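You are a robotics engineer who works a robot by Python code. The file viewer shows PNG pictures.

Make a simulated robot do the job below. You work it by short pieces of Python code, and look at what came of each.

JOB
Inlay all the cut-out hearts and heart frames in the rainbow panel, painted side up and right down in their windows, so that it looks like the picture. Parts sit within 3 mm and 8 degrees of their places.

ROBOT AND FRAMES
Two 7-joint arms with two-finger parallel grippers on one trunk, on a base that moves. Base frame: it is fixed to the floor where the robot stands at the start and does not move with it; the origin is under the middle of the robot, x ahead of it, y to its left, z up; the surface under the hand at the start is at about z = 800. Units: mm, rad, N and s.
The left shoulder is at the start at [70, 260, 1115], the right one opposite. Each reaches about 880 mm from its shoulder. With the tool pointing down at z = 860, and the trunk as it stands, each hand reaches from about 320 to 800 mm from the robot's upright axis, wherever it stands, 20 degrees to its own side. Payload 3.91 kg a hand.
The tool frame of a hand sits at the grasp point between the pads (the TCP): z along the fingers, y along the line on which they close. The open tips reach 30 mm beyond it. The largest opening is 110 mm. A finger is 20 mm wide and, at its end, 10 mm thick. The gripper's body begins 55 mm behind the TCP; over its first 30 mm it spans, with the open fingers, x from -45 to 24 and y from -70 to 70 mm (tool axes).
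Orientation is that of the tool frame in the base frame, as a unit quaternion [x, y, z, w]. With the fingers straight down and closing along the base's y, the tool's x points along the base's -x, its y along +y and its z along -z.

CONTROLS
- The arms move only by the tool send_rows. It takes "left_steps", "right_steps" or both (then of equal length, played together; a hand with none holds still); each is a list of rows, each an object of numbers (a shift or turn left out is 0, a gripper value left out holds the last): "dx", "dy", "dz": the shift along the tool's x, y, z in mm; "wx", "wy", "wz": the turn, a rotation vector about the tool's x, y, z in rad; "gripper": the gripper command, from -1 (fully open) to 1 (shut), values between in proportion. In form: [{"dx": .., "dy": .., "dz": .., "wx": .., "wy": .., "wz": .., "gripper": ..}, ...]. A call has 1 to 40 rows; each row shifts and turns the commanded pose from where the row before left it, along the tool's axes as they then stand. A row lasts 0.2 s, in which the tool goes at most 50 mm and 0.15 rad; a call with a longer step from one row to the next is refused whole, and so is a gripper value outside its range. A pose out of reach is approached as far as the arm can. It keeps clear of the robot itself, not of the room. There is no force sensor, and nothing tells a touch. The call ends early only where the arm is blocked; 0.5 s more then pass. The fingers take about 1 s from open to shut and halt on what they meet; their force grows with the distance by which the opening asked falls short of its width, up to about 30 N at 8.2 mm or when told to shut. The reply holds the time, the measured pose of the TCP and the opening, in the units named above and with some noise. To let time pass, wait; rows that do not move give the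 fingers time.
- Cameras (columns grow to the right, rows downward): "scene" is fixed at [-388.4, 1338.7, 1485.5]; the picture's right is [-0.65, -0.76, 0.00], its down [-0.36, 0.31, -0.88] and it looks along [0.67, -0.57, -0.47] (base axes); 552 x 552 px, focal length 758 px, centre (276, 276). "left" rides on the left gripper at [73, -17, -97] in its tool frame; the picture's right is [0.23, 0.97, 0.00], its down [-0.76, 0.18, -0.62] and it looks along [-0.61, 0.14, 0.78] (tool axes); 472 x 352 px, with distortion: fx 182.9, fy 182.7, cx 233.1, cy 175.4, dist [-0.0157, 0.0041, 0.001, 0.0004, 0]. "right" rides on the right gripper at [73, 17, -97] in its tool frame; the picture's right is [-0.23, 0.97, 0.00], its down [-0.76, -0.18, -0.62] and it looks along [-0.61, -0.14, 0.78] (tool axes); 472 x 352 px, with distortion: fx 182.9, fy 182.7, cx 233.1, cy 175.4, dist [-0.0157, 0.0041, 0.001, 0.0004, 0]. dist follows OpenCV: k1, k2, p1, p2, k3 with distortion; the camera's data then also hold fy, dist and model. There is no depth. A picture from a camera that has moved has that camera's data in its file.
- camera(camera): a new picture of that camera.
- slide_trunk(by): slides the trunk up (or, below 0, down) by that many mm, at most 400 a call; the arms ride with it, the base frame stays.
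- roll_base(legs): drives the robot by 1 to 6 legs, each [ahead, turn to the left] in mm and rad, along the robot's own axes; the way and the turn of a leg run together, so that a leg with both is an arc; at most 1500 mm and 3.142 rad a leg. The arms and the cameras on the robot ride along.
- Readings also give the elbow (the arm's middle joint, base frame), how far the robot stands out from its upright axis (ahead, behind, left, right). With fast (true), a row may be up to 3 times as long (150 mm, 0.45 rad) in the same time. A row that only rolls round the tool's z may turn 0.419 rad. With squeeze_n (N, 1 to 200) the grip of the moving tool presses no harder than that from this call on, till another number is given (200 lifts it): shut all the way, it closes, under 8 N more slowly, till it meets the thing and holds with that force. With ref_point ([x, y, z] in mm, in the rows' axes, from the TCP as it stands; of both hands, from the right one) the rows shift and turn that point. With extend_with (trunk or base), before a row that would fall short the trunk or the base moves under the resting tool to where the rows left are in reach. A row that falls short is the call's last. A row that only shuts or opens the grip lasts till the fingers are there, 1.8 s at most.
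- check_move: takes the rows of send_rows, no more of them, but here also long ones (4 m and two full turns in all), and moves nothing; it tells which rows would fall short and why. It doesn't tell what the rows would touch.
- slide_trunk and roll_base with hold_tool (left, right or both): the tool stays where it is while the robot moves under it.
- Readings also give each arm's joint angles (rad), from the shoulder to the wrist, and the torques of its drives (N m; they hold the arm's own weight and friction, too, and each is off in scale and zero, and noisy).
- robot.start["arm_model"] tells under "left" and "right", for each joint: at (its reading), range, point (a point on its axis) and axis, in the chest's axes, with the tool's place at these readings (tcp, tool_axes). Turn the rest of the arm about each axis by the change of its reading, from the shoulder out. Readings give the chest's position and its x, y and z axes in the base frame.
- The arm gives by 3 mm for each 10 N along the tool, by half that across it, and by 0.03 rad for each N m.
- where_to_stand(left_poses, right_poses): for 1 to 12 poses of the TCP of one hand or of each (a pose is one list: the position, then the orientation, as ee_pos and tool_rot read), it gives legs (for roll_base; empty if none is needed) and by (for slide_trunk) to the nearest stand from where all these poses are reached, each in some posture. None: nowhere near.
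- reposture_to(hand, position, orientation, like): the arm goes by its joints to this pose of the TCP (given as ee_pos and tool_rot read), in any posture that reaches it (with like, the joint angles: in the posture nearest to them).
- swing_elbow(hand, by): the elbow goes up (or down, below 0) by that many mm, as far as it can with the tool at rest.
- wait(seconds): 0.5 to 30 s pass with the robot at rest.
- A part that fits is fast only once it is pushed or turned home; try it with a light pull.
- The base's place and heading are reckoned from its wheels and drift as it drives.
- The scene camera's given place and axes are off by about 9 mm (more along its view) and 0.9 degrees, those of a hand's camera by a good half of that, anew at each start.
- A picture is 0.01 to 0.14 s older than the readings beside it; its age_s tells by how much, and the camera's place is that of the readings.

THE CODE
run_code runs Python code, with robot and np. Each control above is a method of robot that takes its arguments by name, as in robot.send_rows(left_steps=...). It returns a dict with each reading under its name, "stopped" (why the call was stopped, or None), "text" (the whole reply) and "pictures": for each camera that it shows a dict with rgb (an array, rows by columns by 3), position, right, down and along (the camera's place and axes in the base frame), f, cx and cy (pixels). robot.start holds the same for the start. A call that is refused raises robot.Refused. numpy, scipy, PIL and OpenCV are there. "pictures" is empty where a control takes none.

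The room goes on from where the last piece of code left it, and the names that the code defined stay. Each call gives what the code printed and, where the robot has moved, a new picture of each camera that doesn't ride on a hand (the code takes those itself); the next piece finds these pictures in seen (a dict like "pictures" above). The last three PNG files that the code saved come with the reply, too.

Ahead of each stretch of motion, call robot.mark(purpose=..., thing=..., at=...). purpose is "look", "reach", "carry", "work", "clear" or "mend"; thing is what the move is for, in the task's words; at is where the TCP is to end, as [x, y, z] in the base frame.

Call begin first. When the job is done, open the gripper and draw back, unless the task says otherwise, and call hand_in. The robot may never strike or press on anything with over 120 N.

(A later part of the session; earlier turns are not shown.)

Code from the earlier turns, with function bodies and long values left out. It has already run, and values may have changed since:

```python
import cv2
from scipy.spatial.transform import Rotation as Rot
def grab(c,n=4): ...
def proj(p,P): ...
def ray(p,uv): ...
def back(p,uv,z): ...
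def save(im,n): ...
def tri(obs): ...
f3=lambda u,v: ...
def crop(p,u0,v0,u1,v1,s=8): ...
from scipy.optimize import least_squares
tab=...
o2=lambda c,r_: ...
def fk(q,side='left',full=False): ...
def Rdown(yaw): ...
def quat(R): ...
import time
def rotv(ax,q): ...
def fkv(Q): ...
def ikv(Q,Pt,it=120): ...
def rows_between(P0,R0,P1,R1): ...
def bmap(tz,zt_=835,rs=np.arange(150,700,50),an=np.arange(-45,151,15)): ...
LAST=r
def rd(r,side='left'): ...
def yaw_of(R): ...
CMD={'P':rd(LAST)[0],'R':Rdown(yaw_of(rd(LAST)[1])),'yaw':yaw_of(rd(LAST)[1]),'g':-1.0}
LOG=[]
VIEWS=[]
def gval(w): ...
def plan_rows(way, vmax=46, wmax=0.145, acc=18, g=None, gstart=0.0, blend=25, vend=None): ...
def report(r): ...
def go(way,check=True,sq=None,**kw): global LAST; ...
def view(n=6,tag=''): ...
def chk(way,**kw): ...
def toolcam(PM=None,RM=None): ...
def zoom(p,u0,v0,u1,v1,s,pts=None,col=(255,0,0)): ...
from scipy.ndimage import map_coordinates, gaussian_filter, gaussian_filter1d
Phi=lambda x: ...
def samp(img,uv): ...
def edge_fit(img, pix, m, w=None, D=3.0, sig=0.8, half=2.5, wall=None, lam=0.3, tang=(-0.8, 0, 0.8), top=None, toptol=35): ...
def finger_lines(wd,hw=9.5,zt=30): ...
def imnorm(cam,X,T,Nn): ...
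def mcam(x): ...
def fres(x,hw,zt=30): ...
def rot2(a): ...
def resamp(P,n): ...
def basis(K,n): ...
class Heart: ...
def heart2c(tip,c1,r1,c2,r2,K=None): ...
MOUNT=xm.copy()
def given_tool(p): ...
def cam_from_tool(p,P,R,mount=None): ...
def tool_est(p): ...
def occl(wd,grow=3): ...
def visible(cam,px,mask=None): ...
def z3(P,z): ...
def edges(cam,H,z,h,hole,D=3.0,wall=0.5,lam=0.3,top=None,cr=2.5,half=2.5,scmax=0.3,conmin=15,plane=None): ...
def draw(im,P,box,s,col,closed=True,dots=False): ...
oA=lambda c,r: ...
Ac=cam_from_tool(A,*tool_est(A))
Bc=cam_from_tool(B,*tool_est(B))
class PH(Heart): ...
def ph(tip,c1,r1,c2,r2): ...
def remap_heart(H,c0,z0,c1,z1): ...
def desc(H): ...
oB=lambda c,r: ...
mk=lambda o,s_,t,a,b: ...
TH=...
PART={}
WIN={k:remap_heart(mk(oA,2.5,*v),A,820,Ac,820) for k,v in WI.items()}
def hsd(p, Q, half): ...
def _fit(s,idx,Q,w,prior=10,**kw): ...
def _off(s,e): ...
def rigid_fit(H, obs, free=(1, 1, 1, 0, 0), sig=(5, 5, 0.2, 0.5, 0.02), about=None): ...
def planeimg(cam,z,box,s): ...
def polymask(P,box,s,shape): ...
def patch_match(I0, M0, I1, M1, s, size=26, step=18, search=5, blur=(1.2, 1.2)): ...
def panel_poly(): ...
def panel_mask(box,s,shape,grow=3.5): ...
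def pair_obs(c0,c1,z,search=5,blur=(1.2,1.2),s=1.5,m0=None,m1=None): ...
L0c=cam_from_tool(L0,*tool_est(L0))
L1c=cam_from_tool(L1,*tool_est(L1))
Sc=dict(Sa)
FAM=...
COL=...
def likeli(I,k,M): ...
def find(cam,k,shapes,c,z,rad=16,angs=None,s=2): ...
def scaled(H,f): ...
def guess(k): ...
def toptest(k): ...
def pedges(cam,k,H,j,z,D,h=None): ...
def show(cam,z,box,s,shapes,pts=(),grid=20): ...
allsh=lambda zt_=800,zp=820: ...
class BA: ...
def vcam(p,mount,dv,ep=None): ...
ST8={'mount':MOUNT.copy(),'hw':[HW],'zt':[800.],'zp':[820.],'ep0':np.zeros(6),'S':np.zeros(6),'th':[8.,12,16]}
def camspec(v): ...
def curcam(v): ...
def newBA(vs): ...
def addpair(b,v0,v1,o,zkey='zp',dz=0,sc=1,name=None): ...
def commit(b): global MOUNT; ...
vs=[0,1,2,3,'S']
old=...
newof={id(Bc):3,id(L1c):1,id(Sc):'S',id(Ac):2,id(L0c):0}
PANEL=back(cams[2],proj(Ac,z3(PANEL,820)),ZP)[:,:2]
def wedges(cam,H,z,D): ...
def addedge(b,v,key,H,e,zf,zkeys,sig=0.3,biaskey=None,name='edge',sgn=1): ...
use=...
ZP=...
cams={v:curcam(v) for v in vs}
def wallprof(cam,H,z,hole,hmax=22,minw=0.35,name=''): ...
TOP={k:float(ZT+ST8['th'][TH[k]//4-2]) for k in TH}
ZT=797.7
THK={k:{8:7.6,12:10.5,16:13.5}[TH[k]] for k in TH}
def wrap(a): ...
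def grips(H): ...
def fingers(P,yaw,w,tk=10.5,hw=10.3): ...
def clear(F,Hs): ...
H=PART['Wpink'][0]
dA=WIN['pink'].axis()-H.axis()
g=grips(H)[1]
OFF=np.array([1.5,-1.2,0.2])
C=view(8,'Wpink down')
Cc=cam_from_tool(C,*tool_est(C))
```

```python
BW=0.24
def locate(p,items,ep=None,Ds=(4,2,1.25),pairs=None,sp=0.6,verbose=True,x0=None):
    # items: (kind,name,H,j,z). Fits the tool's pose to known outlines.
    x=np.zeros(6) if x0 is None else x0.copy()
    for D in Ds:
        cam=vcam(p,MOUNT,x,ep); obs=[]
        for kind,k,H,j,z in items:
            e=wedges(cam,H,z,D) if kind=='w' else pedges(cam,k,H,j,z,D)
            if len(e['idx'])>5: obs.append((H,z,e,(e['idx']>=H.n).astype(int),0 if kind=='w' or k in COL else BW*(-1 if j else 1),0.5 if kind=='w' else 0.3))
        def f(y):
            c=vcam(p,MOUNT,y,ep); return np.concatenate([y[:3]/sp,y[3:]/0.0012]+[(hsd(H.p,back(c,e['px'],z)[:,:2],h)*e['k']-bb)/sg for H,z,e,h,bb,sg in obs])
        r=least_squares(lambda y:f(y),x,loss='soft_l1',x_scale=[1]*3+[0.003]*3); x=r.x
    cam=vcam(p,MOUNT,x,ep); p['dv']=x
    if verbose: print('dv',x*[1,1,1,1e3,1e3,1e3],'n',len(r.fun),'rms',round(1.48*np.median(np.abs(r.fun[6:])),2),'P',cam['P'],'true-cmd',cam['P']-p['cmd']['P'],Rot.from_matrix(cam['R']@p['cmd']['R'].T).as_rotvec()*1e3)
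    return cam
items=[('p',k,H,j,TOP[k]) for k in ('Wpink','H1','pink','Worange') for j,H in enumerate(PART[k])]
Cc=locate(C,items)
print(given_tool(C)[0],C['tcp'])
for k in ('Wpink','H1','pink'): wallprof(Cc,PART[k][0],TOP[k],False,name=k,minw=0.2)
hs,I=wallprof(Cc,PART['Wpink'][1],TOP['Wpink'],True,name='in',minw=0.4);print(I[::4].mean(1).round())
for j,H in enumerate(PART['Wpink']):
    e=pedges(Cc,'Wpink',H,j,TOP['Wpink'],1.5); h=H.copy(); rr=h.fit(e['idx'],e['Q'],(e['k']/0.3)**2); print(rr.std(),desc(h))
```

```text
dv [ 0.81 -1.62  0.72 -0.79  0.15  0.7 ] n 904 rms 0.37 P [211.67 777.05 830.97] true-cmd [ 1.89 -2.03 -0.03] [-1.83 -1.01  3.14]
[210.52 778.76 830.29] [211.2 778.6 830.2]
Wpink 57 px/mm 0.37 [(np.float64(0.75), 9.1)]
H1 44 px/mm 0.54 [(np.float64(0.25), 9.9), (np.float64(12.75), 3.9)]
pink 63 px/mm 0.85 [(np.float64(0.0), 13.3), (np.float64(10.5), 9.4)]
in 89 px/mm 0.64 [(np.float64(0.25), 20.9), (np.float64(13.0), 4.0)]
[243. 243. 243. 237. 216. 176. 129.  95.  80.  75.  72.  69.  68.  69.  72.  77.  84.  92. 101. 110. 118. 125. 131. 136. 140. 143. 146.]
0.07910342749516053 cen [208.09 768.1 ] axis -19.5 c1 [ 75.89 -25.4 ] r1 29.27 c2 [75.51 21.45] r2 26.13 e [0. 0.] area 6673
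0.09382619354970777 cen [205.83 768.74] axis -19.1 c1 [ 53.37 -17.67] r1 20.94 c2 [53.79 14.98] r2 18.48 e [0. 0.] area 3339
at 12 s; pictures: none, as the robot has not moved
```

```python
def grip(gv,sq=None):
    global LAST
    r=robot.send_rows(left_steps=[dict(gripper=float(gv))],**({'squeeze_n':sq} if sq else {})); CMD['g']=gv; LAST=r; LOG.append((dict(CMD),r)); report(r); return r
grip(1,12)
D_=view(8,'Wpink gripped')
Dc=locate(D_,[it for it in items if it[1]!='Wpink'],x0=np.r_[Cc['P']-tool_est(D_)[0],0,0,0])
def partobs(cam,k,hs,z,D,only=None):
    out=[]
    for j,H in enumerate(hs):
        if only is not None and j not in only: continue
        e=pedges(cam,k,H,j,z,D); out.append((j,e))
    return out
def fitpart(cam,k,hs,z,Ds=(4,2,1.25),tilt=False,sz=None,verbose=True):
    # rigid fit of a part's outlines; optional height and tilt of its top face
    c0=hs[0].cen(); x=np.zeros(6); sig=np.array([5,5,0.1,sz or 1e-3,0.02 if tilt else 1e-5,0.02 if tilt else 1e-5])
    for D in Ds:
        cur=[H.moved(x[:2],x[2],c0) for H in hs]; obs=[(j,e) for j,e in partobs(cam,k,cur,z+x[3],D) if len(e['idx'])>3]
        rays=[ray(cam,e['px']) for j,e in obs]
        def f(y):
            out=[y/sig]; n=np.array([-y[4],-y[5],1.]); o=np.r_[c0+y[:2],z+y[3]]
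            for (j,e),d in zip(obs,rays):
                Q=(cam['position']+d*((o-cam['position'])@n/(d@n))[:,None])[:,:2]; q=(Q-c0-y[:2])@rot2(y[2])+c0
                out.append((hsd(hs[j].p,q,(e['idx']>=hs[j].n).astype(int))*e['k']-(0 if k in COL else BW*(-1 if j else 1)))/0.3)
            return np.concatenate(out)
        r=least_squares(f,x,loss='cauchy',x_scale=np.minimum(sig,1)); x=r.x
    if verbose: print('part',k,'d',x[:2],'ang mrad %.1f'%(x[2]*1e3),'dz %.2f'%x[3],'tilt mrad',x[4:]*1e3,'n',len(r.fun)-6,'rms px %.2f'%(0.3*1.48*np.median(np.abs(r.fun[6:]))))
    return [H.moved(x[:2],x[2],c0) for H in hs],x,obs
hs,x,obs=fitpart(Dc,'Wpink',PART['Wpink'],TOP['Wpink'])
fitpart(Dc,'Wpink',PART['Wpink'],TOP['Wpink'],tilt=True,sz=1)
save(show(Dc,TOP['Wpink'],(130,290,690,860),6,[(h,TOP['Wpink']) for h in hs],[e['px'] for j,e in obs]),'o.png')
```

```text
t=13.8 stopped None P [211.  778.8 830. ] err [ 1.22 -0.29 -1.  ] rot err mrad [-1.74  0.99  2.59] open 90.3 q [ 0.77  2.45 -2.31  1.84 -0.22  0.33  0.8 ] elbow [127.5, 671.1, 1298.4]
dv [ 0.6  -1.87  0.86  1.13  1.08  1.34] n 527 rms 0.37 P [211.27 776.99 830.89] true-cmd [ 1.49 -2.1  -0.11] [-0.51  1.77  3.88]
part Wpink d [-0.27  0.25] ang mrad 0.9 dz 0.00 tilt mrad [ 0. -0.] n 377 rms px 0.14
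part Wpink d [-0.38  0.37] ang mrad 0.7 dz 0.36 tilt mrad [-0.12  5.02] n 376 rms px 0.11
at 14 s; pictures: scene, o.png
```

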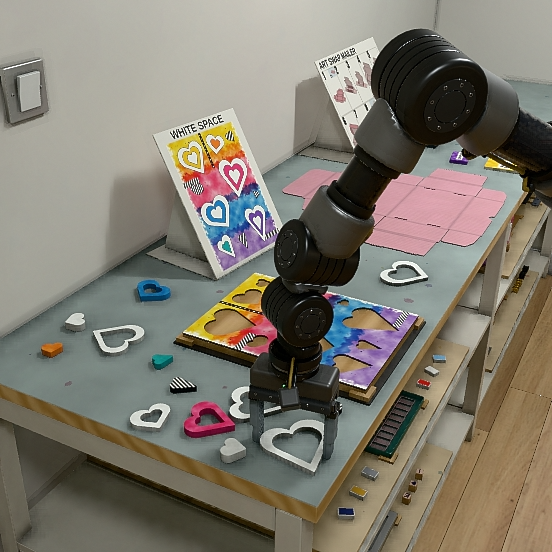

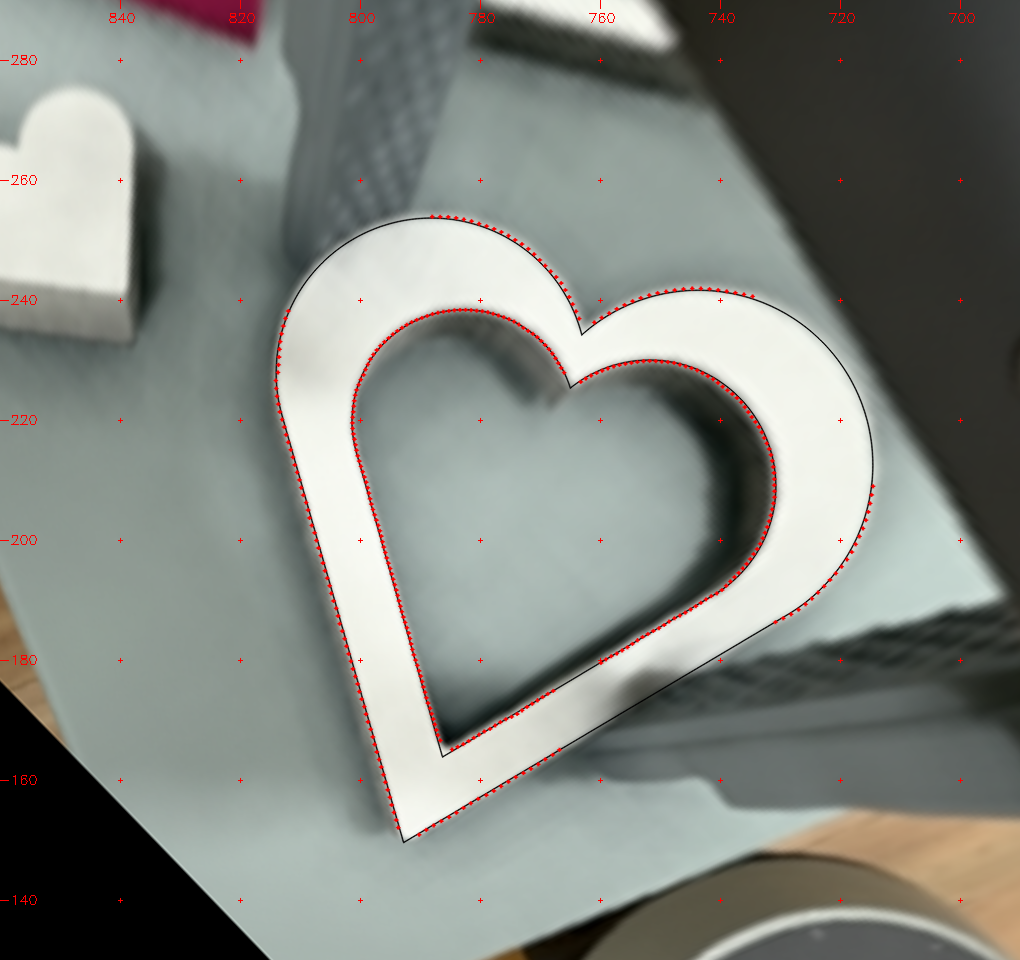

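```python
for j,H in enumerate(PART['Wpink']):
    es=[pedges(c,'Wpink',H,j,TOP['Wpink'],1.5) for c in (Cc,cams[3])]
    Q=np.vstack([e['Q']-(BW/e['k'])[:,None]*H.nor()[e['idx']]*(-1 if j else 1) for e in es]); H.fit(np.concatenate([e['idx'] for e in es]),Q,np.concatenate([(e['k']/0.3)**2 for e in es]))
def canon(p): return cam_from_tool(p,np.zeros(3),Rdown(0))
HELD=None
def to_tool(hs,z,P,R):
    c=hs[0].cen(); Rr=Rdown(0)@R.T; c1=Rr@(np.r_[c,z]-P); return [H.moved(c1[:2]-c,-yaw_of(R),c) for H in hs],c1[2]
def to_world(hs,z,P,R):
    c=hs[0].cen(); c1=P+R@Rdown(0).T@np.r_[c,z]; return [H.moved(c1[:2]-c,yaw_of(R),c) for H in hs],c1[2]
def prism_mask(cam,hs,zt_,zb,grow=3):
    m=np.zeros(cam['rgb'].shape[:2],np.uint8)
    for z in np.linspace(zb,zt_,12):
        t=np.zeros_like(m)
        for j,H in enumerate(hs):
            q=proj(cam,z3(H.dense(60),z))
            if np.abs(q).max()<3000: cv2.fillPoly(t,[np.round(q*16).astype(np.int32)],1-j,cv2.LINE_8,4)
        m|=t
    return cv2.dilate(m,cv2.getStructuringElement(cv2.MORPH_ELLIPSE,(2*grow+1,2*grow+1))) if grow else m
def seat(H,Wn):
    # rigid move that centres outline H in outline Wn
    a=wrap(Wn.axis()-H.axis()); c=H.cen(); d=Wn.cen()-c; P=H.pts()[H.away(2)]-c; half=(np.arange(2*H.n)[H.away(2)]>=H.n).astype(int)
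    f=lambda y:hsd(Wn.p,P@rot2(y[2]).T+c+y[:2],half)+y[3]
    r=least_squares(f,np.r_[d,a,0.5]); return r.x[:2],r.x[2],r.x[3],r.fun.std()
def target(hs,z,Wn):
    # TCP place and yaw that seat the held part (tool frame outlines) in Wn
    d,a,cl,sd_=seat(hs[0],Wn); c=hs[0].cen(); return c+d-rot2(a)@c,a,cl,sd_
hs,zt_=to_tool(hs if False else PART['Wpink'],TOP['Wpink'],Cc['P'],Cc['R'])
hs,x,obs=fitpart(canon(D_),'Wpink',hs,zt_); fitpart(canon(D_),'Wpink',hs,zt_,tilt=True,sz=1)
HELD=dict(k='Wpink',hs=hs,z=zt_); print(zt_,desc(hs[0]))
T,ya,cl,sd_=target(hs,zt_,WIN['pink']); print(T,ya,cl,sd_)
OFF=np.array([1.4,-1.8,0.1]); YOFF=0.004
zc=ZP-zt_+THK['Wpink']; print('touch level',zc)
robot.mark(purpose='carry',thing='big white heart frame',at=[T[0],T[1],zc-2.6])
P=CMD['P']
go([(P[0],P[1],878,CMD['yaw']),(T[0]-OFF[0],T[1]-OFF[1],zc+28,ya-YOFF)],blend=25)
E=view(8,'Wpink above')
fitpart(canon(E),'Wpink',hs,zt_); fitpart(canon(E),'Wpink',hs,zt_,tilt=True,sz=1)
save(crop(E,0,0,472,260,3),'c2.png')
```

```text
part Wpink d [-0.11  0.34] ang mrad -0.2 dz 0.00 tilt mrad [0. 0.] n 378 rms px 0.16
part Wpink d [-0.16 -0.04] ang mrad 0.2 dz 0.36 tilt mrad [-1.78  2.67] n 376 rms px 0.10
-25.684305608815524 cen [ 5.67 -7.32] axis 39.9 c1 [ 75.67 -25.43] r1 29.07 c2 [75.29 21.5 ] r2 25.91 e [0. 0.] area 6615
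[478.11 540.75] -0.5518608182140603 0.3866127158128074 0.12414879091807789
touch level 850.5452061146461
t=16.5 stopped None P [477.5 542.3 877.8] err [ 0.79 -0.25 -0.75] rot err mrad [2.47 1.37 4.76] open 90.2 q [ 0.24  2.16 -1.12  1.83 -0.65  0.37  1.94] elbow [290.9, 580.6, 1302.0]
part Wpink d [0.1  0.09] ang mrad -1.9 dz 0.00 tilt mrad [ 0. -0.] n 285 rms px 0.22
part Wpink d [-0.35  0.23] ang mrad -2.2 dz 1.00 tilt mrad [-10.54 -13.33] n 283 rms px 0.09
at 17 s; pictures: scene, c2.png
```

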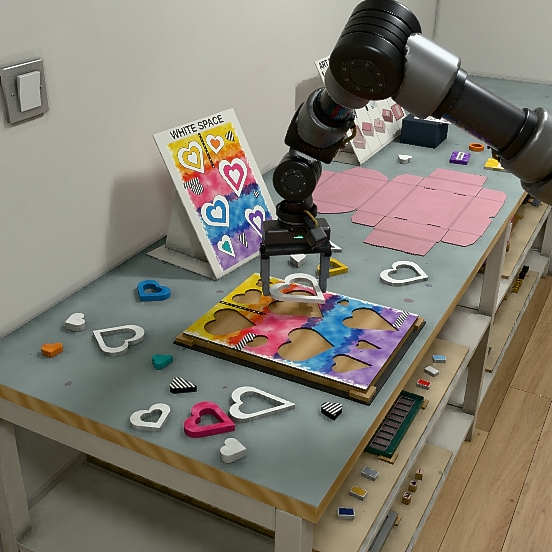

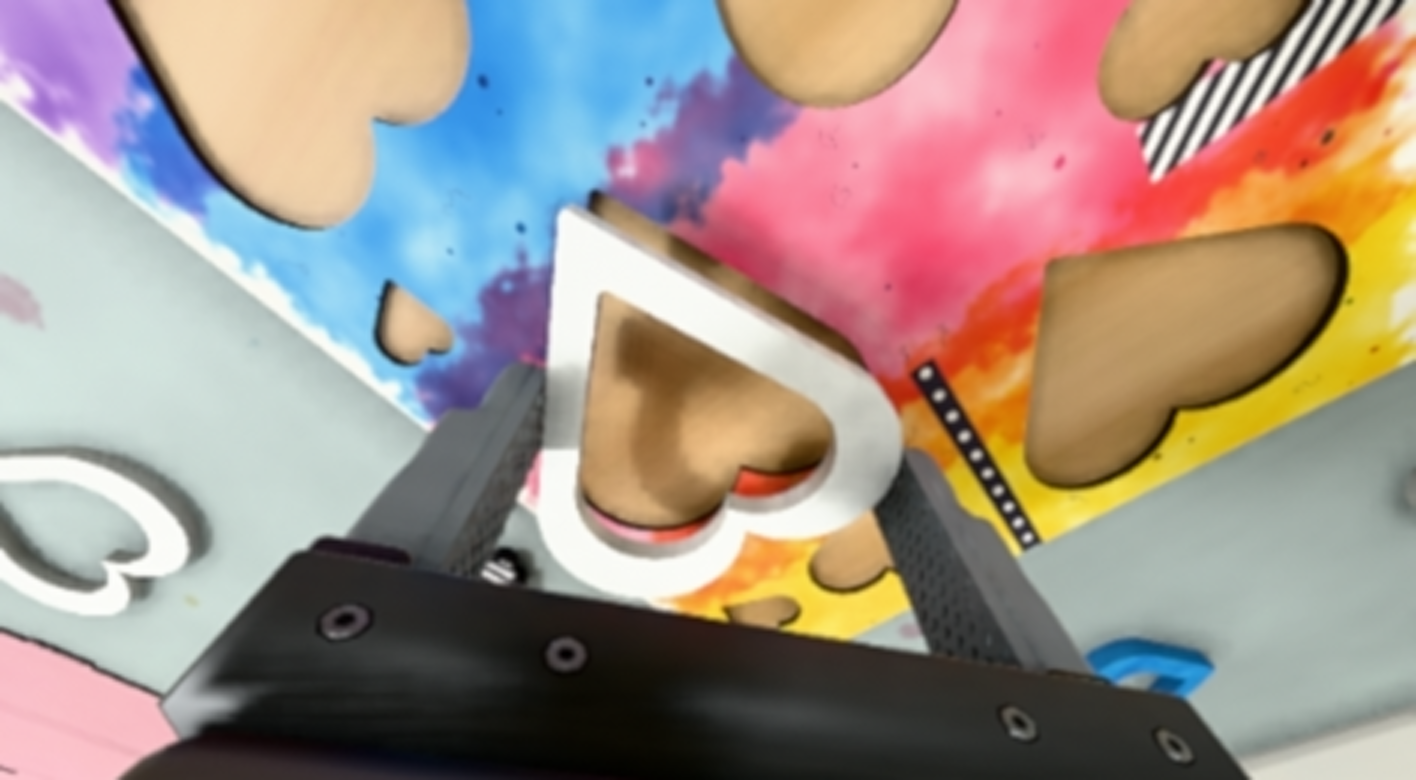

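```python
PLACED={}
def setocc(p,held=None):
    # remembers what hid the panel in this picture
    p['placed']={k:([H.copy() for H in v['hs']],v['z']) for k,v in PLACED.items()}; p['held']=held
def mcamv(v,cam=None,grow=3):
    cam=curcam(v) if cam is None else cam
    if v=='S': return cam
    p=VIEWS[v]; m=occl(p['open'])
    if p.get('held'): h=p['held']; m=m|prism_mask(canon(p),h['hs'],h['z']+0.5,h['z']-THK[h['k']]-0.5,grow)
    for k,(hs,z) in p.get('placed',{}).items(): m=m|prism_mask(cam,hs[:1],z,ZP,2)
    cam['mask']=m; return cam
def res_at(cam,P):
    J=np.array([proj(cam,P+d)-proj(cam,P) for d in np.eye(3)[:2]]); return np.sqrt(abs(np.linalg.det(J)))
def pairs_for(c0,c1,search):
    m=lambda c:back(c,[235,90],ZP) if 'dist' in c else np.array([420,560,ZP])
    P=m(c1) if c1['position'][2]<c0['position'][2] else m(c0)
    s0,s1=0.8/res_at(c0,P),0.8/res_at(c1,P); t=np.hypot(max(s0,s1),0.6)
    return pair_obs(c0,c1,ZP,search=search,blur=(np.sqrt(t*t-s0*s0),np.sqrt(t*t-s1*s1)))
PAIRS={}; PV=[0,1,2,'S']
def register(v,refs=(2,),verbose=True):
    p=VIEWS[v]
    for search in (5,1.5):
        b=BA(); b.var('d',ST8.get(('v',v),np.zeros(6)),[.7]*3+[.0015]*3,np.zeros(6)); c1=mcamv(v); ep=ST8.get('ep%d'%p['epoch'])
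        for r_ in refs:
            c0=mcamv(r_); o=pairs_for(c0,c1,search)
            if o is None: continue
            PAIRS[r_,v]=o; Pw=back(c0,o[0],ZP)
            b.add(['d'],lambda d,o=o,Pw=Pw:np.einsum('nij,nj->ni',o[2],(back(vcam(p,MOUNT,d,ep),o[1],ZP)-Pw)[:,:2]).ravel()/1.5,name='pair%s'%r_)
        b.solve(5); ST8['v',v]=b.x['d']
    c=mcamv(v)
    if verbose: print('reg',v,b.stats(),'dv',b.x['d']*[1,1,1,1e3,1e3,1e3],'sd',b.sd['d']*[1,1,1,1e3,1e3,1e3],'true-cmd',c['P']-p['cmd']['P'],Rot.from_matrix(c['R']@p['cmd']['R'].T).as_rotvec()*1e3)
    return c
setocc(E,dict(HELD)); Ec=register(E['id'],(2,0,'S'))
for k,H in WIN.items():
    e=wedges(Ec,H,ZP,1.5)
    if len(e['idx'])>5:
        r=H.sdl(e['Q']); nr=e['w']<0.1; fr=e['w']>2
        h2,x,rr=rigid_fit(H,(e['idx'],e['Q'],e['k']/0.3),free=(1,1,0,1,0))
        print(k,len(r),'near %d %.2f'%(nr.sum(),np.median(r[nr]) if nr.any() else 0),'far %d %.2f'%(fr.sum(),np.median(r[fr]) if fr.any() else 0),x,rr.std().round(2))
save(show(Ec,ZP,(330,620,420,720),5,[(H,ZP) for H in WIN.values()],[wedges(Ec,H,ZP,1.5)['px'] for H in WIN.values()]),'o.png')
SE=grab('scene',8); Scam=dict(curcam('S')); Scam.update(rgb=SE['rgb'],rgbf=SE['rgbf'])
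hw,zw=to_world(HELD['hs'],HELD['z'],Ec['P'],Ec['R'])
save(zoom(Scam,255,255,345,325,14,np.vstack([proj(Scam,z3(H.dense(60),zw)) for H in hw])),'c1.png')
```

```text
code19:98: RuntimeWarning: invalid value encountered in cast
  H,W=cam['rgb'].shape[:2]; u=np.round(px[...,0]).astype(int); v=np.round(px[...,1]).astype(int)
reg 6 {'prior': (6, 1.03), 'pair2': (76, 1.12), 'pair0': (74, 1.08), 'pairS': (50, 1.44)} dv [ 0.55 -1.17  0.55  0.4   0.13 -0.92] sd [0.06 0.05 0.06 0.54 0.83 0.27] true-cmd [ 0.58 -1.79 -0.36] [1.66 1.76 2.9 ]
yellow 231 near 115 -0.16 far 96 0.07 [ 0.18 -0.    0.   -0.04  0.  ] 0.16
orange 52 near 15 0.08 far 24 0.58 [ 0.59 -0.4   0.   -0.02  0.  ] 0.16
S_a 26 near 22 -0.04 far 0 0.00 [0.11 0.07 0.   0.01 0.  ] 0.08
pink 98 near 59 0.28 far 29 0.20 [0.04 0.14 0.   0.23 0.  ] 0.2
S_round 58 near 31 0.13 far 14 0.28 [0.21 0.04 0.   0.08 0.  ] 0.17
blue 54 near 28 0.19 far 0 0.00 [0.12 0.01 0.   0.08 0.  ] 0.12
S_tiny 63 near 27 0.34 far 18 0.13 [0.46 0.19 0.   0.37 0.  ] 0.28
purple 106 near 50 0.27 far 38 -0.35 [ 0.32  0.25  0.   -0.07  0.  ] 0.14
at 17 s; pictures: o.png, c1.png
```

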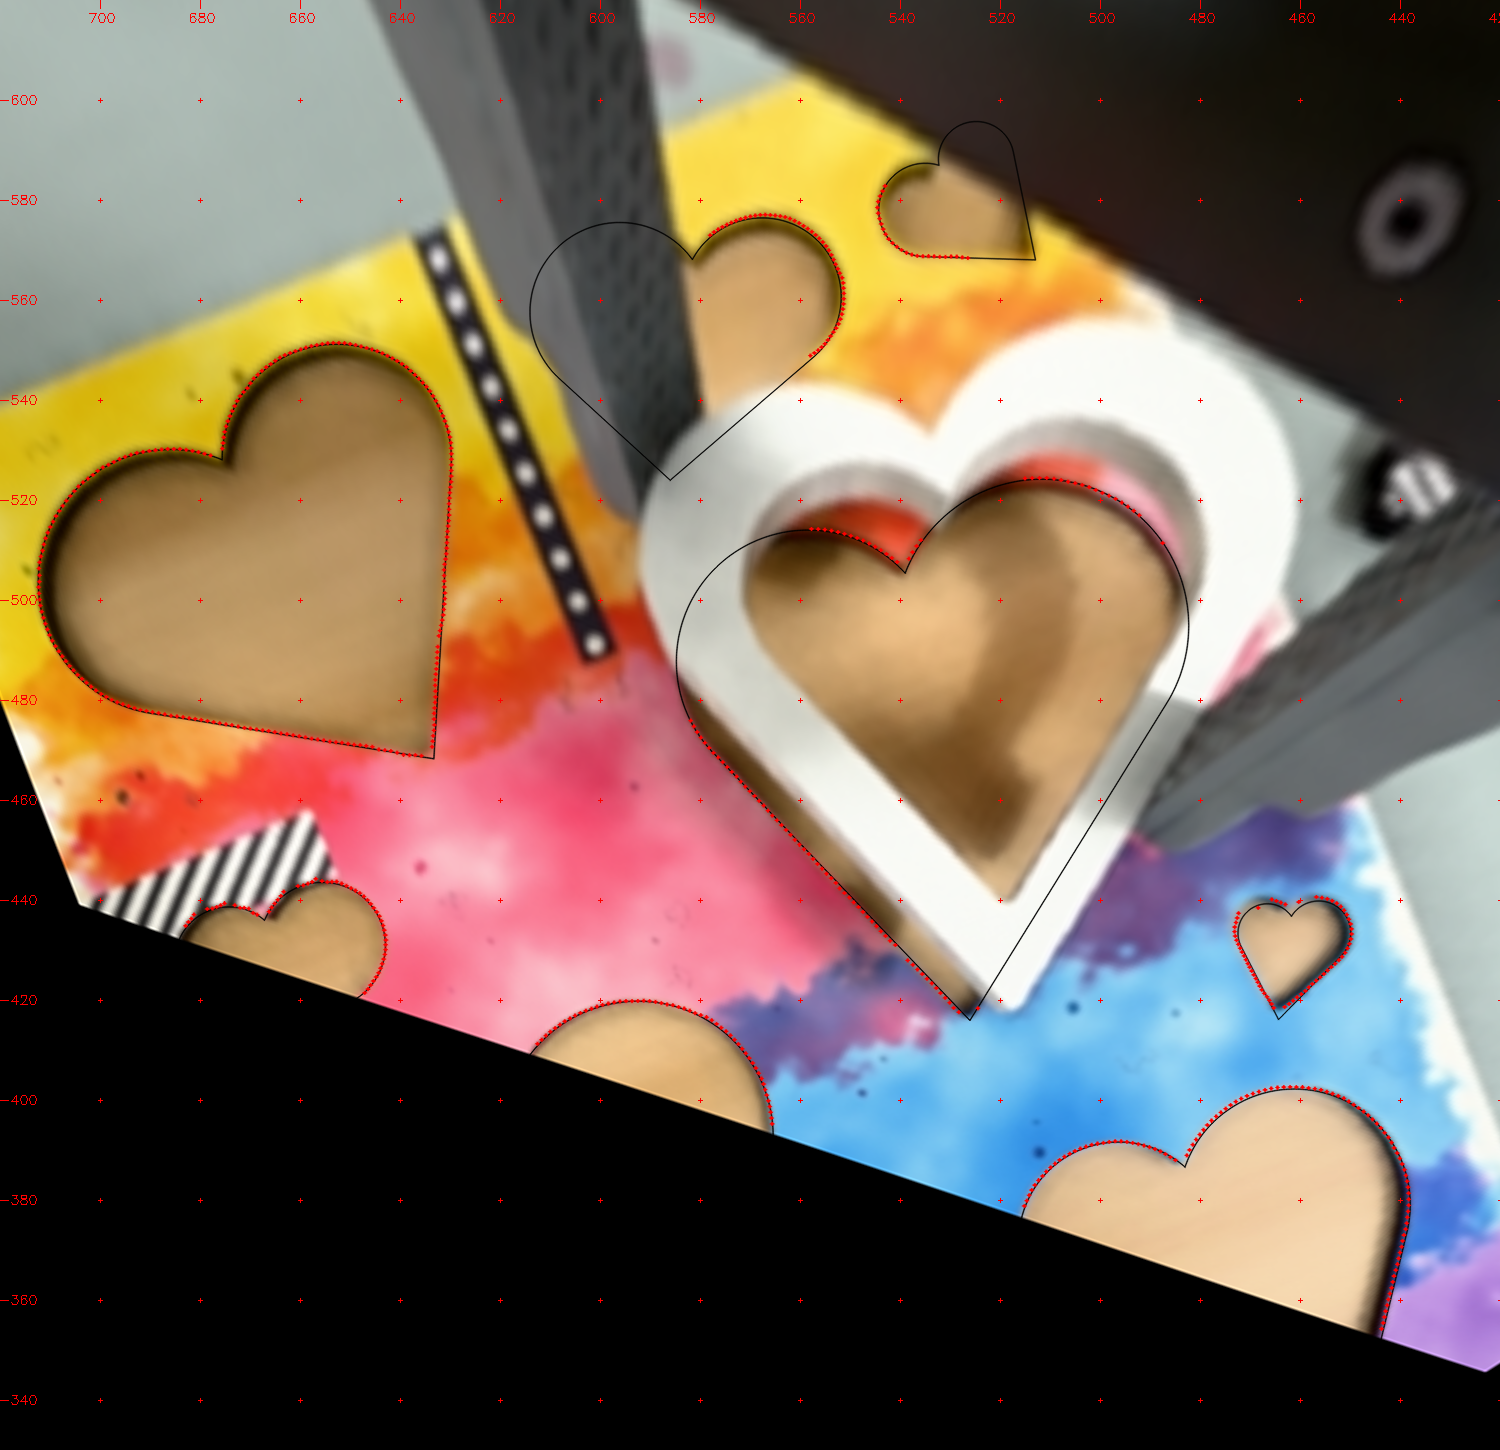

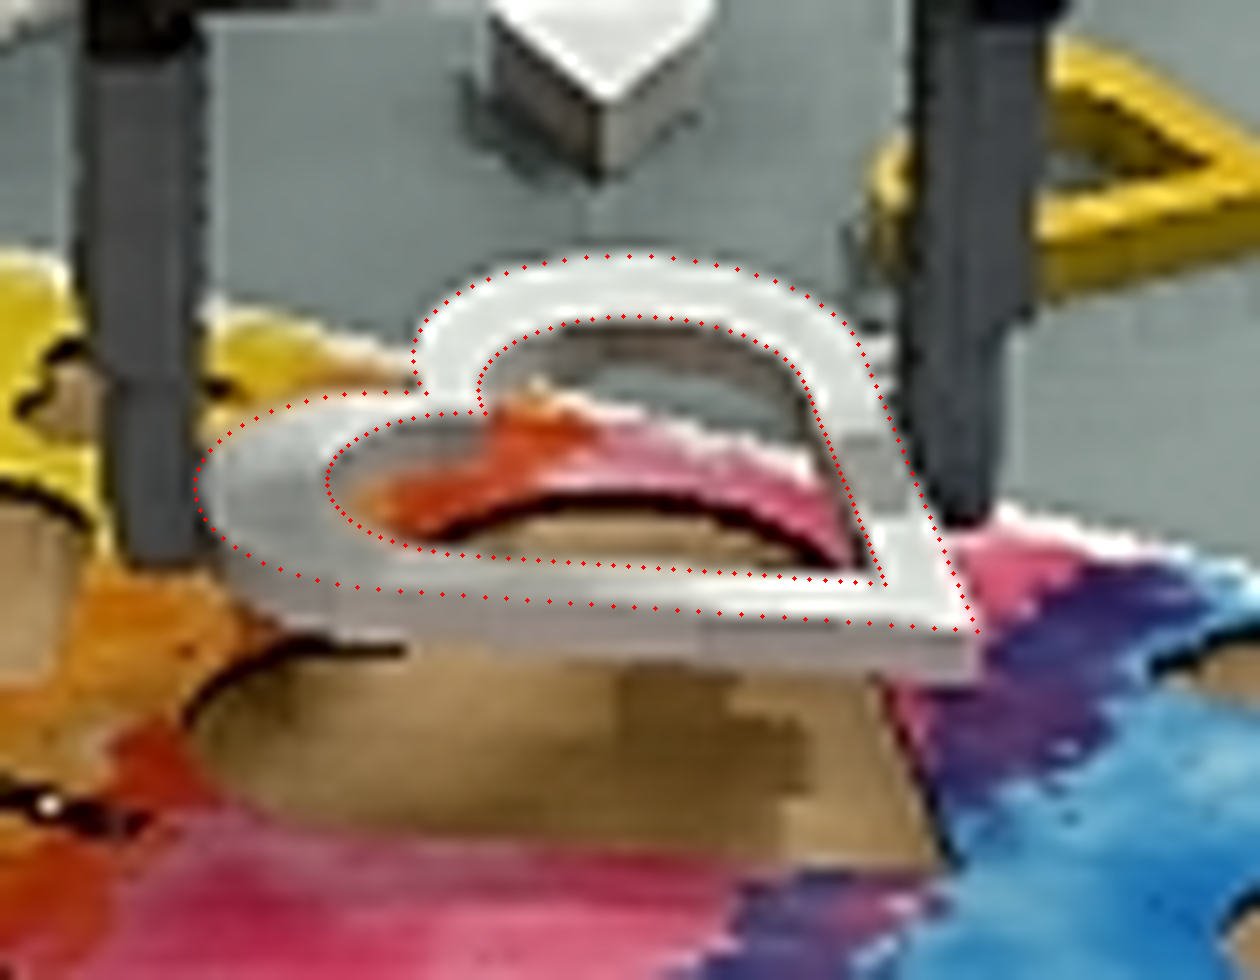

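```python
OBS=[]
cams={v:curcam(v) for v in [0,1,2,3,'S']}
ST8['v',4]=C['dv']; cams[4]=curcam(4)
for v in (0,1,'S'): PAIRS[2,v]=pairs_for(cams[2],cams[v],1.5)
PAIRS[0,'S']=pairs_for(cams[0],cams['S'],1.5)
use['Wpink'].append(4); use['H1'].append(4); use['pink'].append(4)
for k,vv in use.items():
    for j,H in enumerate(PART[k]):
        for v in vv:
            if k in COL and j==1 and v not in (3,4): continue
            OBS.append((v,('shape',k,j),H.n,pedges(cams[v],k,H,j,TOP[k],1.25)))
SHP={('shape',k,j):H.p[:8].copy() for k in use for j,H in enumerate(PART[k])}
def addwin(v,cam=None):
    cam=mcamv(v) if cam is None else cam
    for k,H in WIN.items():
        if v!='S' and any(FAM[q]==k for q in VIEWS[v].get('placed',{})): continue
        e=wedges(cam,H,ZP,1.25)
        if len(e['idx'])>8: OBS.append((v,('shape','w',k),H.n,e))
for v in (0,1,2,'S',6): addwin(v)
class _N:
    def __init__(s,n): s.n=n
ST8['top']=np.array([805.3,808.2,811.2])
def fullBA(it=3,quiet=False):
    global ZP,MOUNT
    vs=list(dict.fromkeys([o[0] for o in OBS]+[v for k in PAIRS for v in k])); b=BA()
    b.var('mount',ST8['mount'],[4,4,4,.008,.008,.008],np.zeros(6)); b.var('hw',ST8['hw'],1); b.var('zp',ST8['zp'],10); b.var('top',ST8['top'],5)
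    b.var('S',ST8['S'],[20]*3+[.03]*3,np.zeros(6)); b.var('biasW',ST8['biasW'],0.3,0); b.var('biasS',ST8['biasS'],0.3,0)
    for e in set(VIEWS[v]['epoch'] for v in vs if v!='S')-{1}: b.var('ep%d'%e,ST8.get('ep%d'%e,np.zeros(6)),[20,20,0.3,.0005,.0005,.04],np.zeros(6))
    for v in vs:
        if v!='S': b.var(('v',v),ST8.get(('v',v),np.zeros(6)),[.7]*3+[.0012]*3,np.zeros(6))
    b.add(['mount','hw'],lambda m,h:fres(m,h[0])/1.0,name='finger')
    for (v0,v1),o in PAIRS.items(): addpair(b,v0,v1,o,sc=3,name='pair')
    for v,key,n,e in OBS:
        if key not in b.x: b.var(key,WIN[key[2]].p[:8] if key[1]=='w' else SHP[key],3)
        if key[1]=='w': addedge(b,v,key,_N(n),e,lambda z:z[0],['zp'],sig=0.8 if v=='S' else 0.5,name='win'); b.blocks[-1]=b.blocks[-1][:3]+('win',)
        else:
            k,j=key[1:]; ti=TH[k]//4-2
            addedge(b,v,key,_N(n),e,lambda t,ti=ti:t[ti],['top'],sig=0.6 if v=='S' else 0.4,biaskey=None if k in COL else 'biasS' if v=='S' else 'biasW',sgn=-1 if j else 1); b.blocks[-1]=b.blocks[-1][:3]+('edge',)
    b.solve(it)
    for key,v in b.x.items():
        ST8[key]=v.copy()
        if key[0]=='shape':
            if key[1]=='w': WIN[key[2]]=PH(np.r_[v,0,0],WIN[key[2]].n)
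            else: SHP[key]=v.copy()
    MOUNT=ST8['mount'].copy(); ZP=float(ST8['zp'][0])
    print(b.stats(),'\nmount',MOUNT*[1,1,1,1e3,1e3,1e3],b.sd['mount']*[1,1,1,1e3,1e3,1e3],'zp',ZP,b.sd['zp'],'top',ST8['top'],'bias',ST8['biasW'],ST8['biasS'])
    return b
t0=time.time(); b=fullBA(); print(time.time()-t0)
for k,H in WIN.items(): print('w',k,desc(H))
for k in use:
    PART[k]=[PH(np.r_[SHP['shape',k,j],0,0]) for j in range(len(PART[k]))]
    if k in('Wpink','pink'): print([desc(H) for H in PART[k]])
TOP={k:float(ST8['top'][TH[k]//4-2]) for k in TH}
def scene_mask(cam,P,R,wd):
    m=np.zeros((552,552),np.uint8)
    for sg in (-1,1):
        for (za,zb,tk,hw) in ((30.5,10,10,10),(14,-55,16,11)):
            X=np.array([[x,sg*(wd/2+y),z] for x in (-hw,hw) for y in (0,tk) for z in (za,zb)],float)@R.T+P
            cv2.fillConvexPoly(m,cv2.convexHull(np.round(proj(cam,X)).astype(np.int32)),1)
    return cv2.dilate(m,np.ones((5,5),np.uint8))
def scenecam(n=8):
    s_=grab('scene',n); c=dict(curcam('S')); c.update(rgb=s_['rgb'],rgbf=s_['rgbf']); return c
def fit2(camsl,k,hs,z,Ds=(2,1.25),sz=0.5,st=0.01,verbose=True,smask=None,ss=0.4):
    c0=hs[0].cen(); x=np.zeros(6); sig=np.array([5,5,0.1,sz,st,st])
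    for D in Ds:
        cur=[H.moved(x[:2],x[2],c0) for H in hs]; obs=[]
        for cam in camsl:
            for j,e in partobs(cam,k,cur,z+x[3],D):
                if 'dist' not in cam and smask is not None:
                    g=visible(cam,e['px'],smask); e={a:v[g] for a,v in e.items()}
                if len(e['idx'])>3: obs.append((cam,j,e,ray(cam,e['px'])))
        def f(y):
            out=[y/sig]; n=np.array([-y[4],-y[5],1.]); o=np.r_[c0+y[:2],z+y[3]]
            for cam,j,e,d in obs:
                Q=(cam['position']+d*((o-cam['position'])@n/(d@n))[:,None])[:,:2]; q=(Q-c0-y[:2])@rot2(y[2])+c0; hand='dist' in cam
                bb=0 if k in COL else (BW if hand else 0.11)*(-1 if j else 1)
                out.append((hsd(hs[j].p,q,(e['idx']>=hs[j].n).astype(int))*e['k']-bb)/(0.5 if hand else ss)*np.sqrt(np.minimum(e['k'],1)))
            return np.concatenate(out)
        r=least_squares(f,x,loss='cauchy',x_scale=np.minimum(sig,1)); x=r.x
    if verbose: print('fit2',k,'d',x[:2],'ang mrad %.1f'%(x[2]*1e3),'dz %.2f'%x[3],'tilt mrad',x[4:]*1e3,'n',[len(o[2]['idx']) for o in obs],'sd',np.sqrt(np.diag(np.linalg.inv(r.jac.T@r.jac)))*[1,1,1e3,1,1e3,1e3])
    return [H.moved(x[:2],x[2],c0) for H in hs],x,obs
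Cc=curcam(4); Ec=curcam(6); Scam.update({k:curcam('S')[k] for k in ('position','right','down','along')})
hs,zt_=to_tool(PART['Wpink'],TOP['Wpink'],Cc['P'],Cc['R']); print(zt_)
hs,_,_=fitpart(canon(D_),'Wpink',hs,zt_); fitpart(canon(D_),'Wpink',hs,zt_,tilt=True,sz=1); HELD=dict(k='Wpink',hs=hs,z=zt_)
hw,zw=to_world(hs,zt_,Ec['P'],Ec['R']); sm=scene_mask(Scam,Ec['P'],Ec['R'],E['open'])
fit2([Ec],'Wpink',hw,zw,sz=1e-3,st=1e-5); fit2([Ec],'Wpink',hw,zw,sz=2,st=.05); fit2([Scam],'Wpink',hw,zw,sz=1e-3,st=1e-5,smask=sm);h2,x,obs=fit2([Ec,Scam],'Wpink',hw,zw,sz=2,st=.05,smask=sm)
print(Ec['P']-E['cmd']['P'])
```

```text
{'prior': (285, 0.09), 'finger': (395, 0.15), 'pair': (762, 0.58), 'edge': (8679, 0.17), 'win': (5368, 0.2)} 
mount [-4.85 -3.87  0.53  6.06  3.17 -4.14] [0.1  0.13 0.21 0.58 0.66 1.01] zp 816.939387242259 [0.41] top [804.96 807.81 810.89] bias [0.28] [0.13]
4.579891204833984
w yellow cen [507.51 666.05] axis 35.1 c1 [ 59.77 -18.87] r1 23.06 c2 [58.92 22.37] r2 26.45 e [0. 0.] area 4968
w orange cen [554.62 583.57] axis -5.9 c1 [ 38.75 -14.79] r1 15.79 c2 [32.4 13.5] r2 17.97 e [0. 0.] area 2183
w S_a cen [579.78 528.15] axis 45.6 c1 [22.55 -6.1 ] r1 7.55 c2 [22.75  8.31] r2 9.34 e [0. 0.] area 620
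w pink cen [478.92 531.86] axis 8.0 c1 [ 76.61 -25.5 ] r1 29.46 c2 [76.06 21.56] r2 26.44 e [0. 0.] area 6778
w S_round cen [428.27 663.6 ] axis 16.9 c1 [16.5  -9.69] r1 12.64 c2 [19.03  9.29] r2 10.84 e [0. 0.] area 930
w blue cen [373.61 610.57] axis 37.9 c1 [ 54.29 -20.58] r1 27.07 c2 [59.47 27.26] r2 29.94 e [0. 0.] area 6109
w S_tiny cen [430.74 461.68] axis -7.3 c1 [17.52 -5.69] r1 6.93 c2 [16.06  3.78] r2 6.60 e [0. 0.] area 350
w purple cen [361.42 472.94] axis 18.2 c1 [ 74.7  -18.62] r1 23.17 c2 [78.33 17.17] r2 19.95 e [0. 0.] area 4641
w teal cen [288.7  594.23] axis 43.9 c1 [ 49.04 -11.66] r1 15.47 c2 [52.24 11.76] r2 13.67 e [0. 0.] area 2062
w S_long cen [306.67 532.91] axis 27.3 c1 [36.38 -6.61] r1 8.07 c2 [34.85  6.25] r2 8.78 e [0. 0.] area 763
['cen [207.84 768.49] axis -19.4 c1 [ 75.65 -25.46] r1 29.05 c2 [75.28 21.51] r2 25.87 e [0. 0.] area 6608', 'cen [205.68 769.04] axis -19.1 c1 [ 53.87 -17.78] r1 21.14 c2 [54.08 14.96] r2 18.70 e [0. 0.] area 3394']
['cen [327.67 838.59] axis 32.8 c1 [ 53.29 -17.82] r1 20.38 c2 [53.31 15.12] r2 18.05 e [0. 0.] area 3254', 'cen [326.08 837.23] axis 33.7 c1 [ 31.51 -10.12] r1 12.02 c2 [32.15  8.64] r2 10.43 e [0. 0.] area 1111']
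-25.736364797837528
part Wpink d [-0.11  0.34] ang mrad -0.4 dz 0.00 tilt mrad [0. 0.] n 377 rms px 0.19
part Wpink d [-0.15 -0.06] ang mrad 0.6 dz 0.33 tilt mrad [-0.8   4.36] n 377 rms px 0.09
fit2 Wpink d [0.1  0.01] ang mrad -0.8 dz 0.00 tilt mrad [ 0. -0.] n [123, 160] sd [0.05 0.05 1.47 0.   0.01 0.01]
fit2 Wpink d [-0.22  0.42] ang mrad -2.4 dz 1.13 tilt mrad [-20.63  -3.7 ] n [124, 159] sd [0.08 0.12 1.77 0.28 7.49 3.11]
fit2 Wpink d [ 0.12 -0.05] ang mrad 6.0 dz -0.00 tilt mrad [-0.  0.] n [112, 145] sd [0.19 0.18 5.48 0.   0.01 0.01]
fit2 Wpink d [-0.06  0.17] ang mrad -0.3 dz 0.43 tilt mrad [-5.48 -1.01] n [124, 158, 112, 145] sd [0.07 0.06 1.51 0.11 3.11 2.88]
[ 0.4  -1.56 -0.6 ]
at 17 s; pictures: none, as the robot has not moved
```

```python
def corr(hw,Wn,cam):
    # shift of the TCP and turn that seat the held outline
    d,a,cl,sd_=seat(hw[0],Wn); c=hw[0].cen(); P=cam['P'][:2]
    P1=rot2(a)@(P-c)+c+d; gap=-Wn.sd(hw[0].pts()[hw[0].away(2)])
    print('miss at part',d,'turn mrad %.1f'%(a*1e3),'play %.2f'%cl,'shape rms %.2f'%sd_,'least gap now %.2f'%gap.min()); return P1-P,a
dP,da=corr(h2,WIN['pink'],Ec)
ZT=797.35
hb=zw+x[3]-THK['Wpink']-ZP; print('bottom above panel',hb)
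HELD['hs'],HELD['z']=to_tool(h2,zw+x[3],Ec['P'],Ec['R'])
P=CMD['P']; T=P[:2]+dP
go([(T[0],T[1],P[2]-10,CMD['yaw']+da),(T[0],T[1],P[2]-hb+3,CMD['yaw']+da)],vend=6,blend=5)
def measure(tag,refs,k=None,scene=True,sz=0.5,st=0.006):
    p=view(8,tag); setocc(p,dict(HELD)); v=p['id']
    ST8['v',v]=np.r_[p['cmd']['P']+OFF-tool_est(p)[0],0,0,0]
    c=register(v,refs); hw,zw=to_world(HELD['hs'],HELD['z'],c['P'],c['R']); cu=curcam(v); cl=[cu]; sm=None
    if scene: sc=scenecam(); cl.append(sc); sm=scene_mask(sc,c['P'],c['R'],p['open']); p['scene']=sc
    h2,x,obs=fit2(cl,HELD['k'],hw,zw,sz=sz,st=st,smask=sm)
    print('bottom above panel %.2f'%(zw+x[3]-THK[HELD['k']]-ZP))
    return p,c,h2,zw+x[3],obs
OFF=Ec['P']-E['cmd']['P']
F,Fc,h2,z2,obs=measure('Wpink low',(6,2)); dP,da=corr(h2,WIN['pink'],Fc)
save(crop(F,100,30,360,220,6),'c2.png')
```

```text
miss at part [ 0.97 -0.12] turn mrad -1.9 play 0.52 shape rms 0.04 least gap now -0.22
bottom above panel 28.077615355308353
t=17.8 stopped None P [478.1 540.8 852.4] err [ 0.41 -1.63 -1.07] rot err mrad [-0.82  4.39  2.81] open 90.2 q [ 0.24  2.11 -1.14  1.81 -0.64  0.33  1.93] elbow [302.4, 581.8, 1284.5]
reg 7 {'prior': (6, 0.72), 'pair6': (64, 0.44), 'pair2': (70, 1.02)} dv [ 0.44 -0.55  0.25  0.93 -0.35  0.35] sd [0.04 0.04 0.05 0.57 0.75 0.3 ] true-cmd [ 0.39 -2.03 -0.7 ] [0.48 2.28 3.8 ]
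fit2 Wpink d [-0.03 -0.07] ang mrad 1.0 dz -0.03 tilt mrad [-4.67  0.74] n [127, 181, 109, 128] sd [0.07 0.06 1.54 0.12 3.16 2.68]
bottom above panel 2.88
miss at part [0.03 0.57] turn mrad -1.6 play 0.52 shape rms 0.04 least gap now -0.03
at 18 s; pictures: scene, c2.png
```

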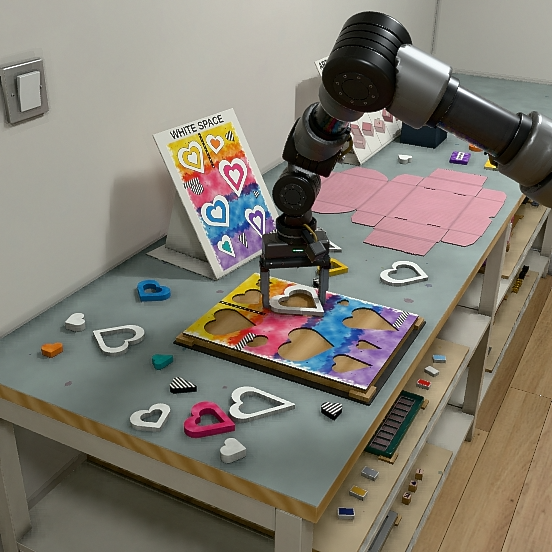

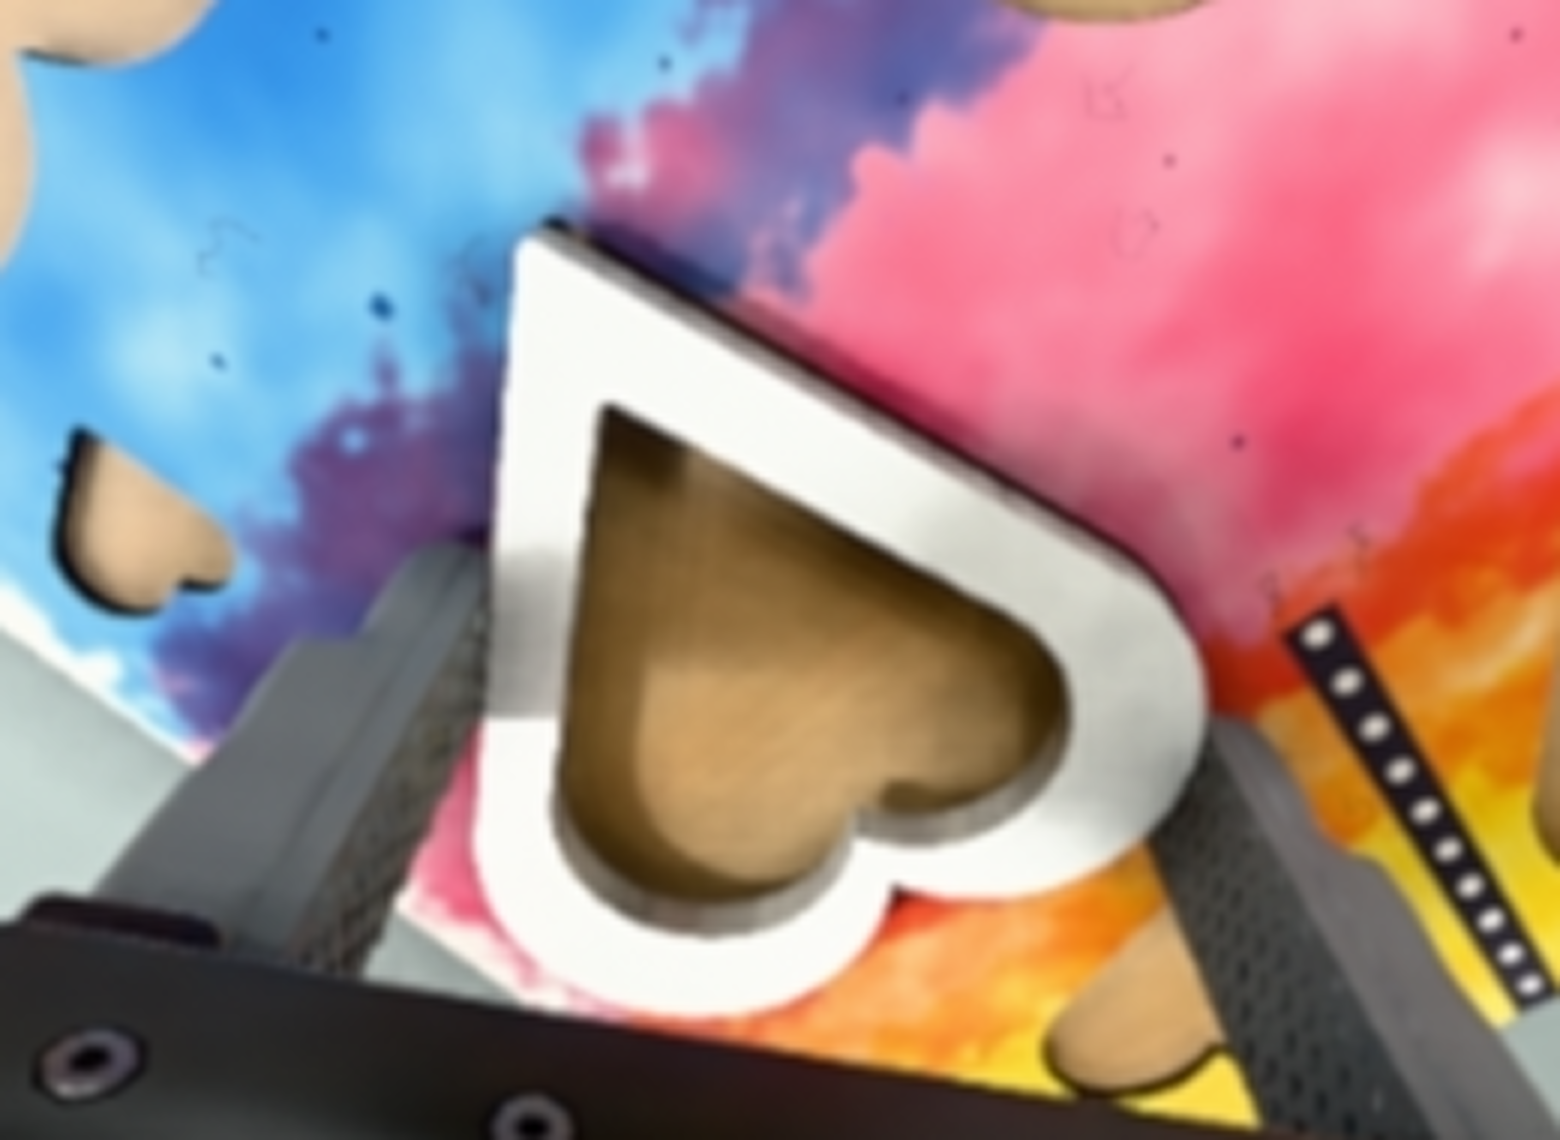

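```python
def steps(pts,g=None,sq=None):
    global LAST
    rows=[]; P,R=CMD['P'],CMD['R']
    for w in pts:
        R1=Rdown(w[3]); rows.append({a:float(b) for a,b in rows_between(P,R,w[:3],R1).items()}); P,R=np.array(w[:3],float),R1
    r=robot.send_rows(left_steps=rows); CMD.update(P=P,yaw=pts[-1][3],R=R); LAST=r; LOG.append((dict(CMD),r)); report(r); return r
P=CMD['P']; T=P[:2]+dP; y=CMD['yaw']+da
steps([(T[0],T[1],P[2]-1.2,y),(T[0],T[1],P[2]-2.4,y),(T[0],T[1],P[2]-3.7,y),(T[0],T[1],P[2]-5.0,y)])
G,Gc,h2,z2,obs=measure('Wpink in',(7,6),sz=2,st=0.03); dP,da=corr(h2,WIN['pink'],Gc)
save(crop(G,100,30,360,220,6),'c2.png')
print(LAST['left_joint torques'],LOG[-2][1]['left_joint torques'])
```

```text
t=18.9 stopped None P [478.  542.9 849.1] err [ 0.26 -0.1   0.63] rot err mrad [-1.92  0.55  6.37] open 90.2 q [ 0.24  2.1  -1.15  1.81 -0.63  0.33  1.93] elbow [305.2, 580.0, 1279.0]
code21:29: RuntimeWarning: overflow encountered in cast
  X,Y=np.meshgrid(xs,ys,indexing='ij'); uv=proj(cam,np.stack([X,Y,np.full_like(X,z)],-1)).astype(np.float32)
reg 8 {'prior': (6, 1.08), 'pair7': (70, 0.17), 'pair6': (62, 0.37)} dv [ 0.86 -1.29  0.55  0.32 -0.01 -1.01] sd [0.03 0.03 0.04 0.49 0.6  0.25] true-cmd [ 0.38 -2.11  1.45] [-0.52  0.6   5.86]
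fit2 Wpink d [ 0.04 -0.13] ang mrad 1.3 dz -0.21 tilt mrad [-0.62  0.25] n [125, 176, 105, 135] sd [0.07 0.06 1.54 0.12 3.12 3.  ]
bottom above panel -0.13
miss at part [-0.12  0.16] turn mrad -2.3 play 0.52 shape rms 0.04 least gap now 0.35
[1.46, 17.38, 4.14, -1.08, -0.09, -0.19, 0.07] [1.38, 18.69, 4.55, -2.69, -0.12, 0.1, -0.02]
at 19 s; pictures: scene, c2.png
```

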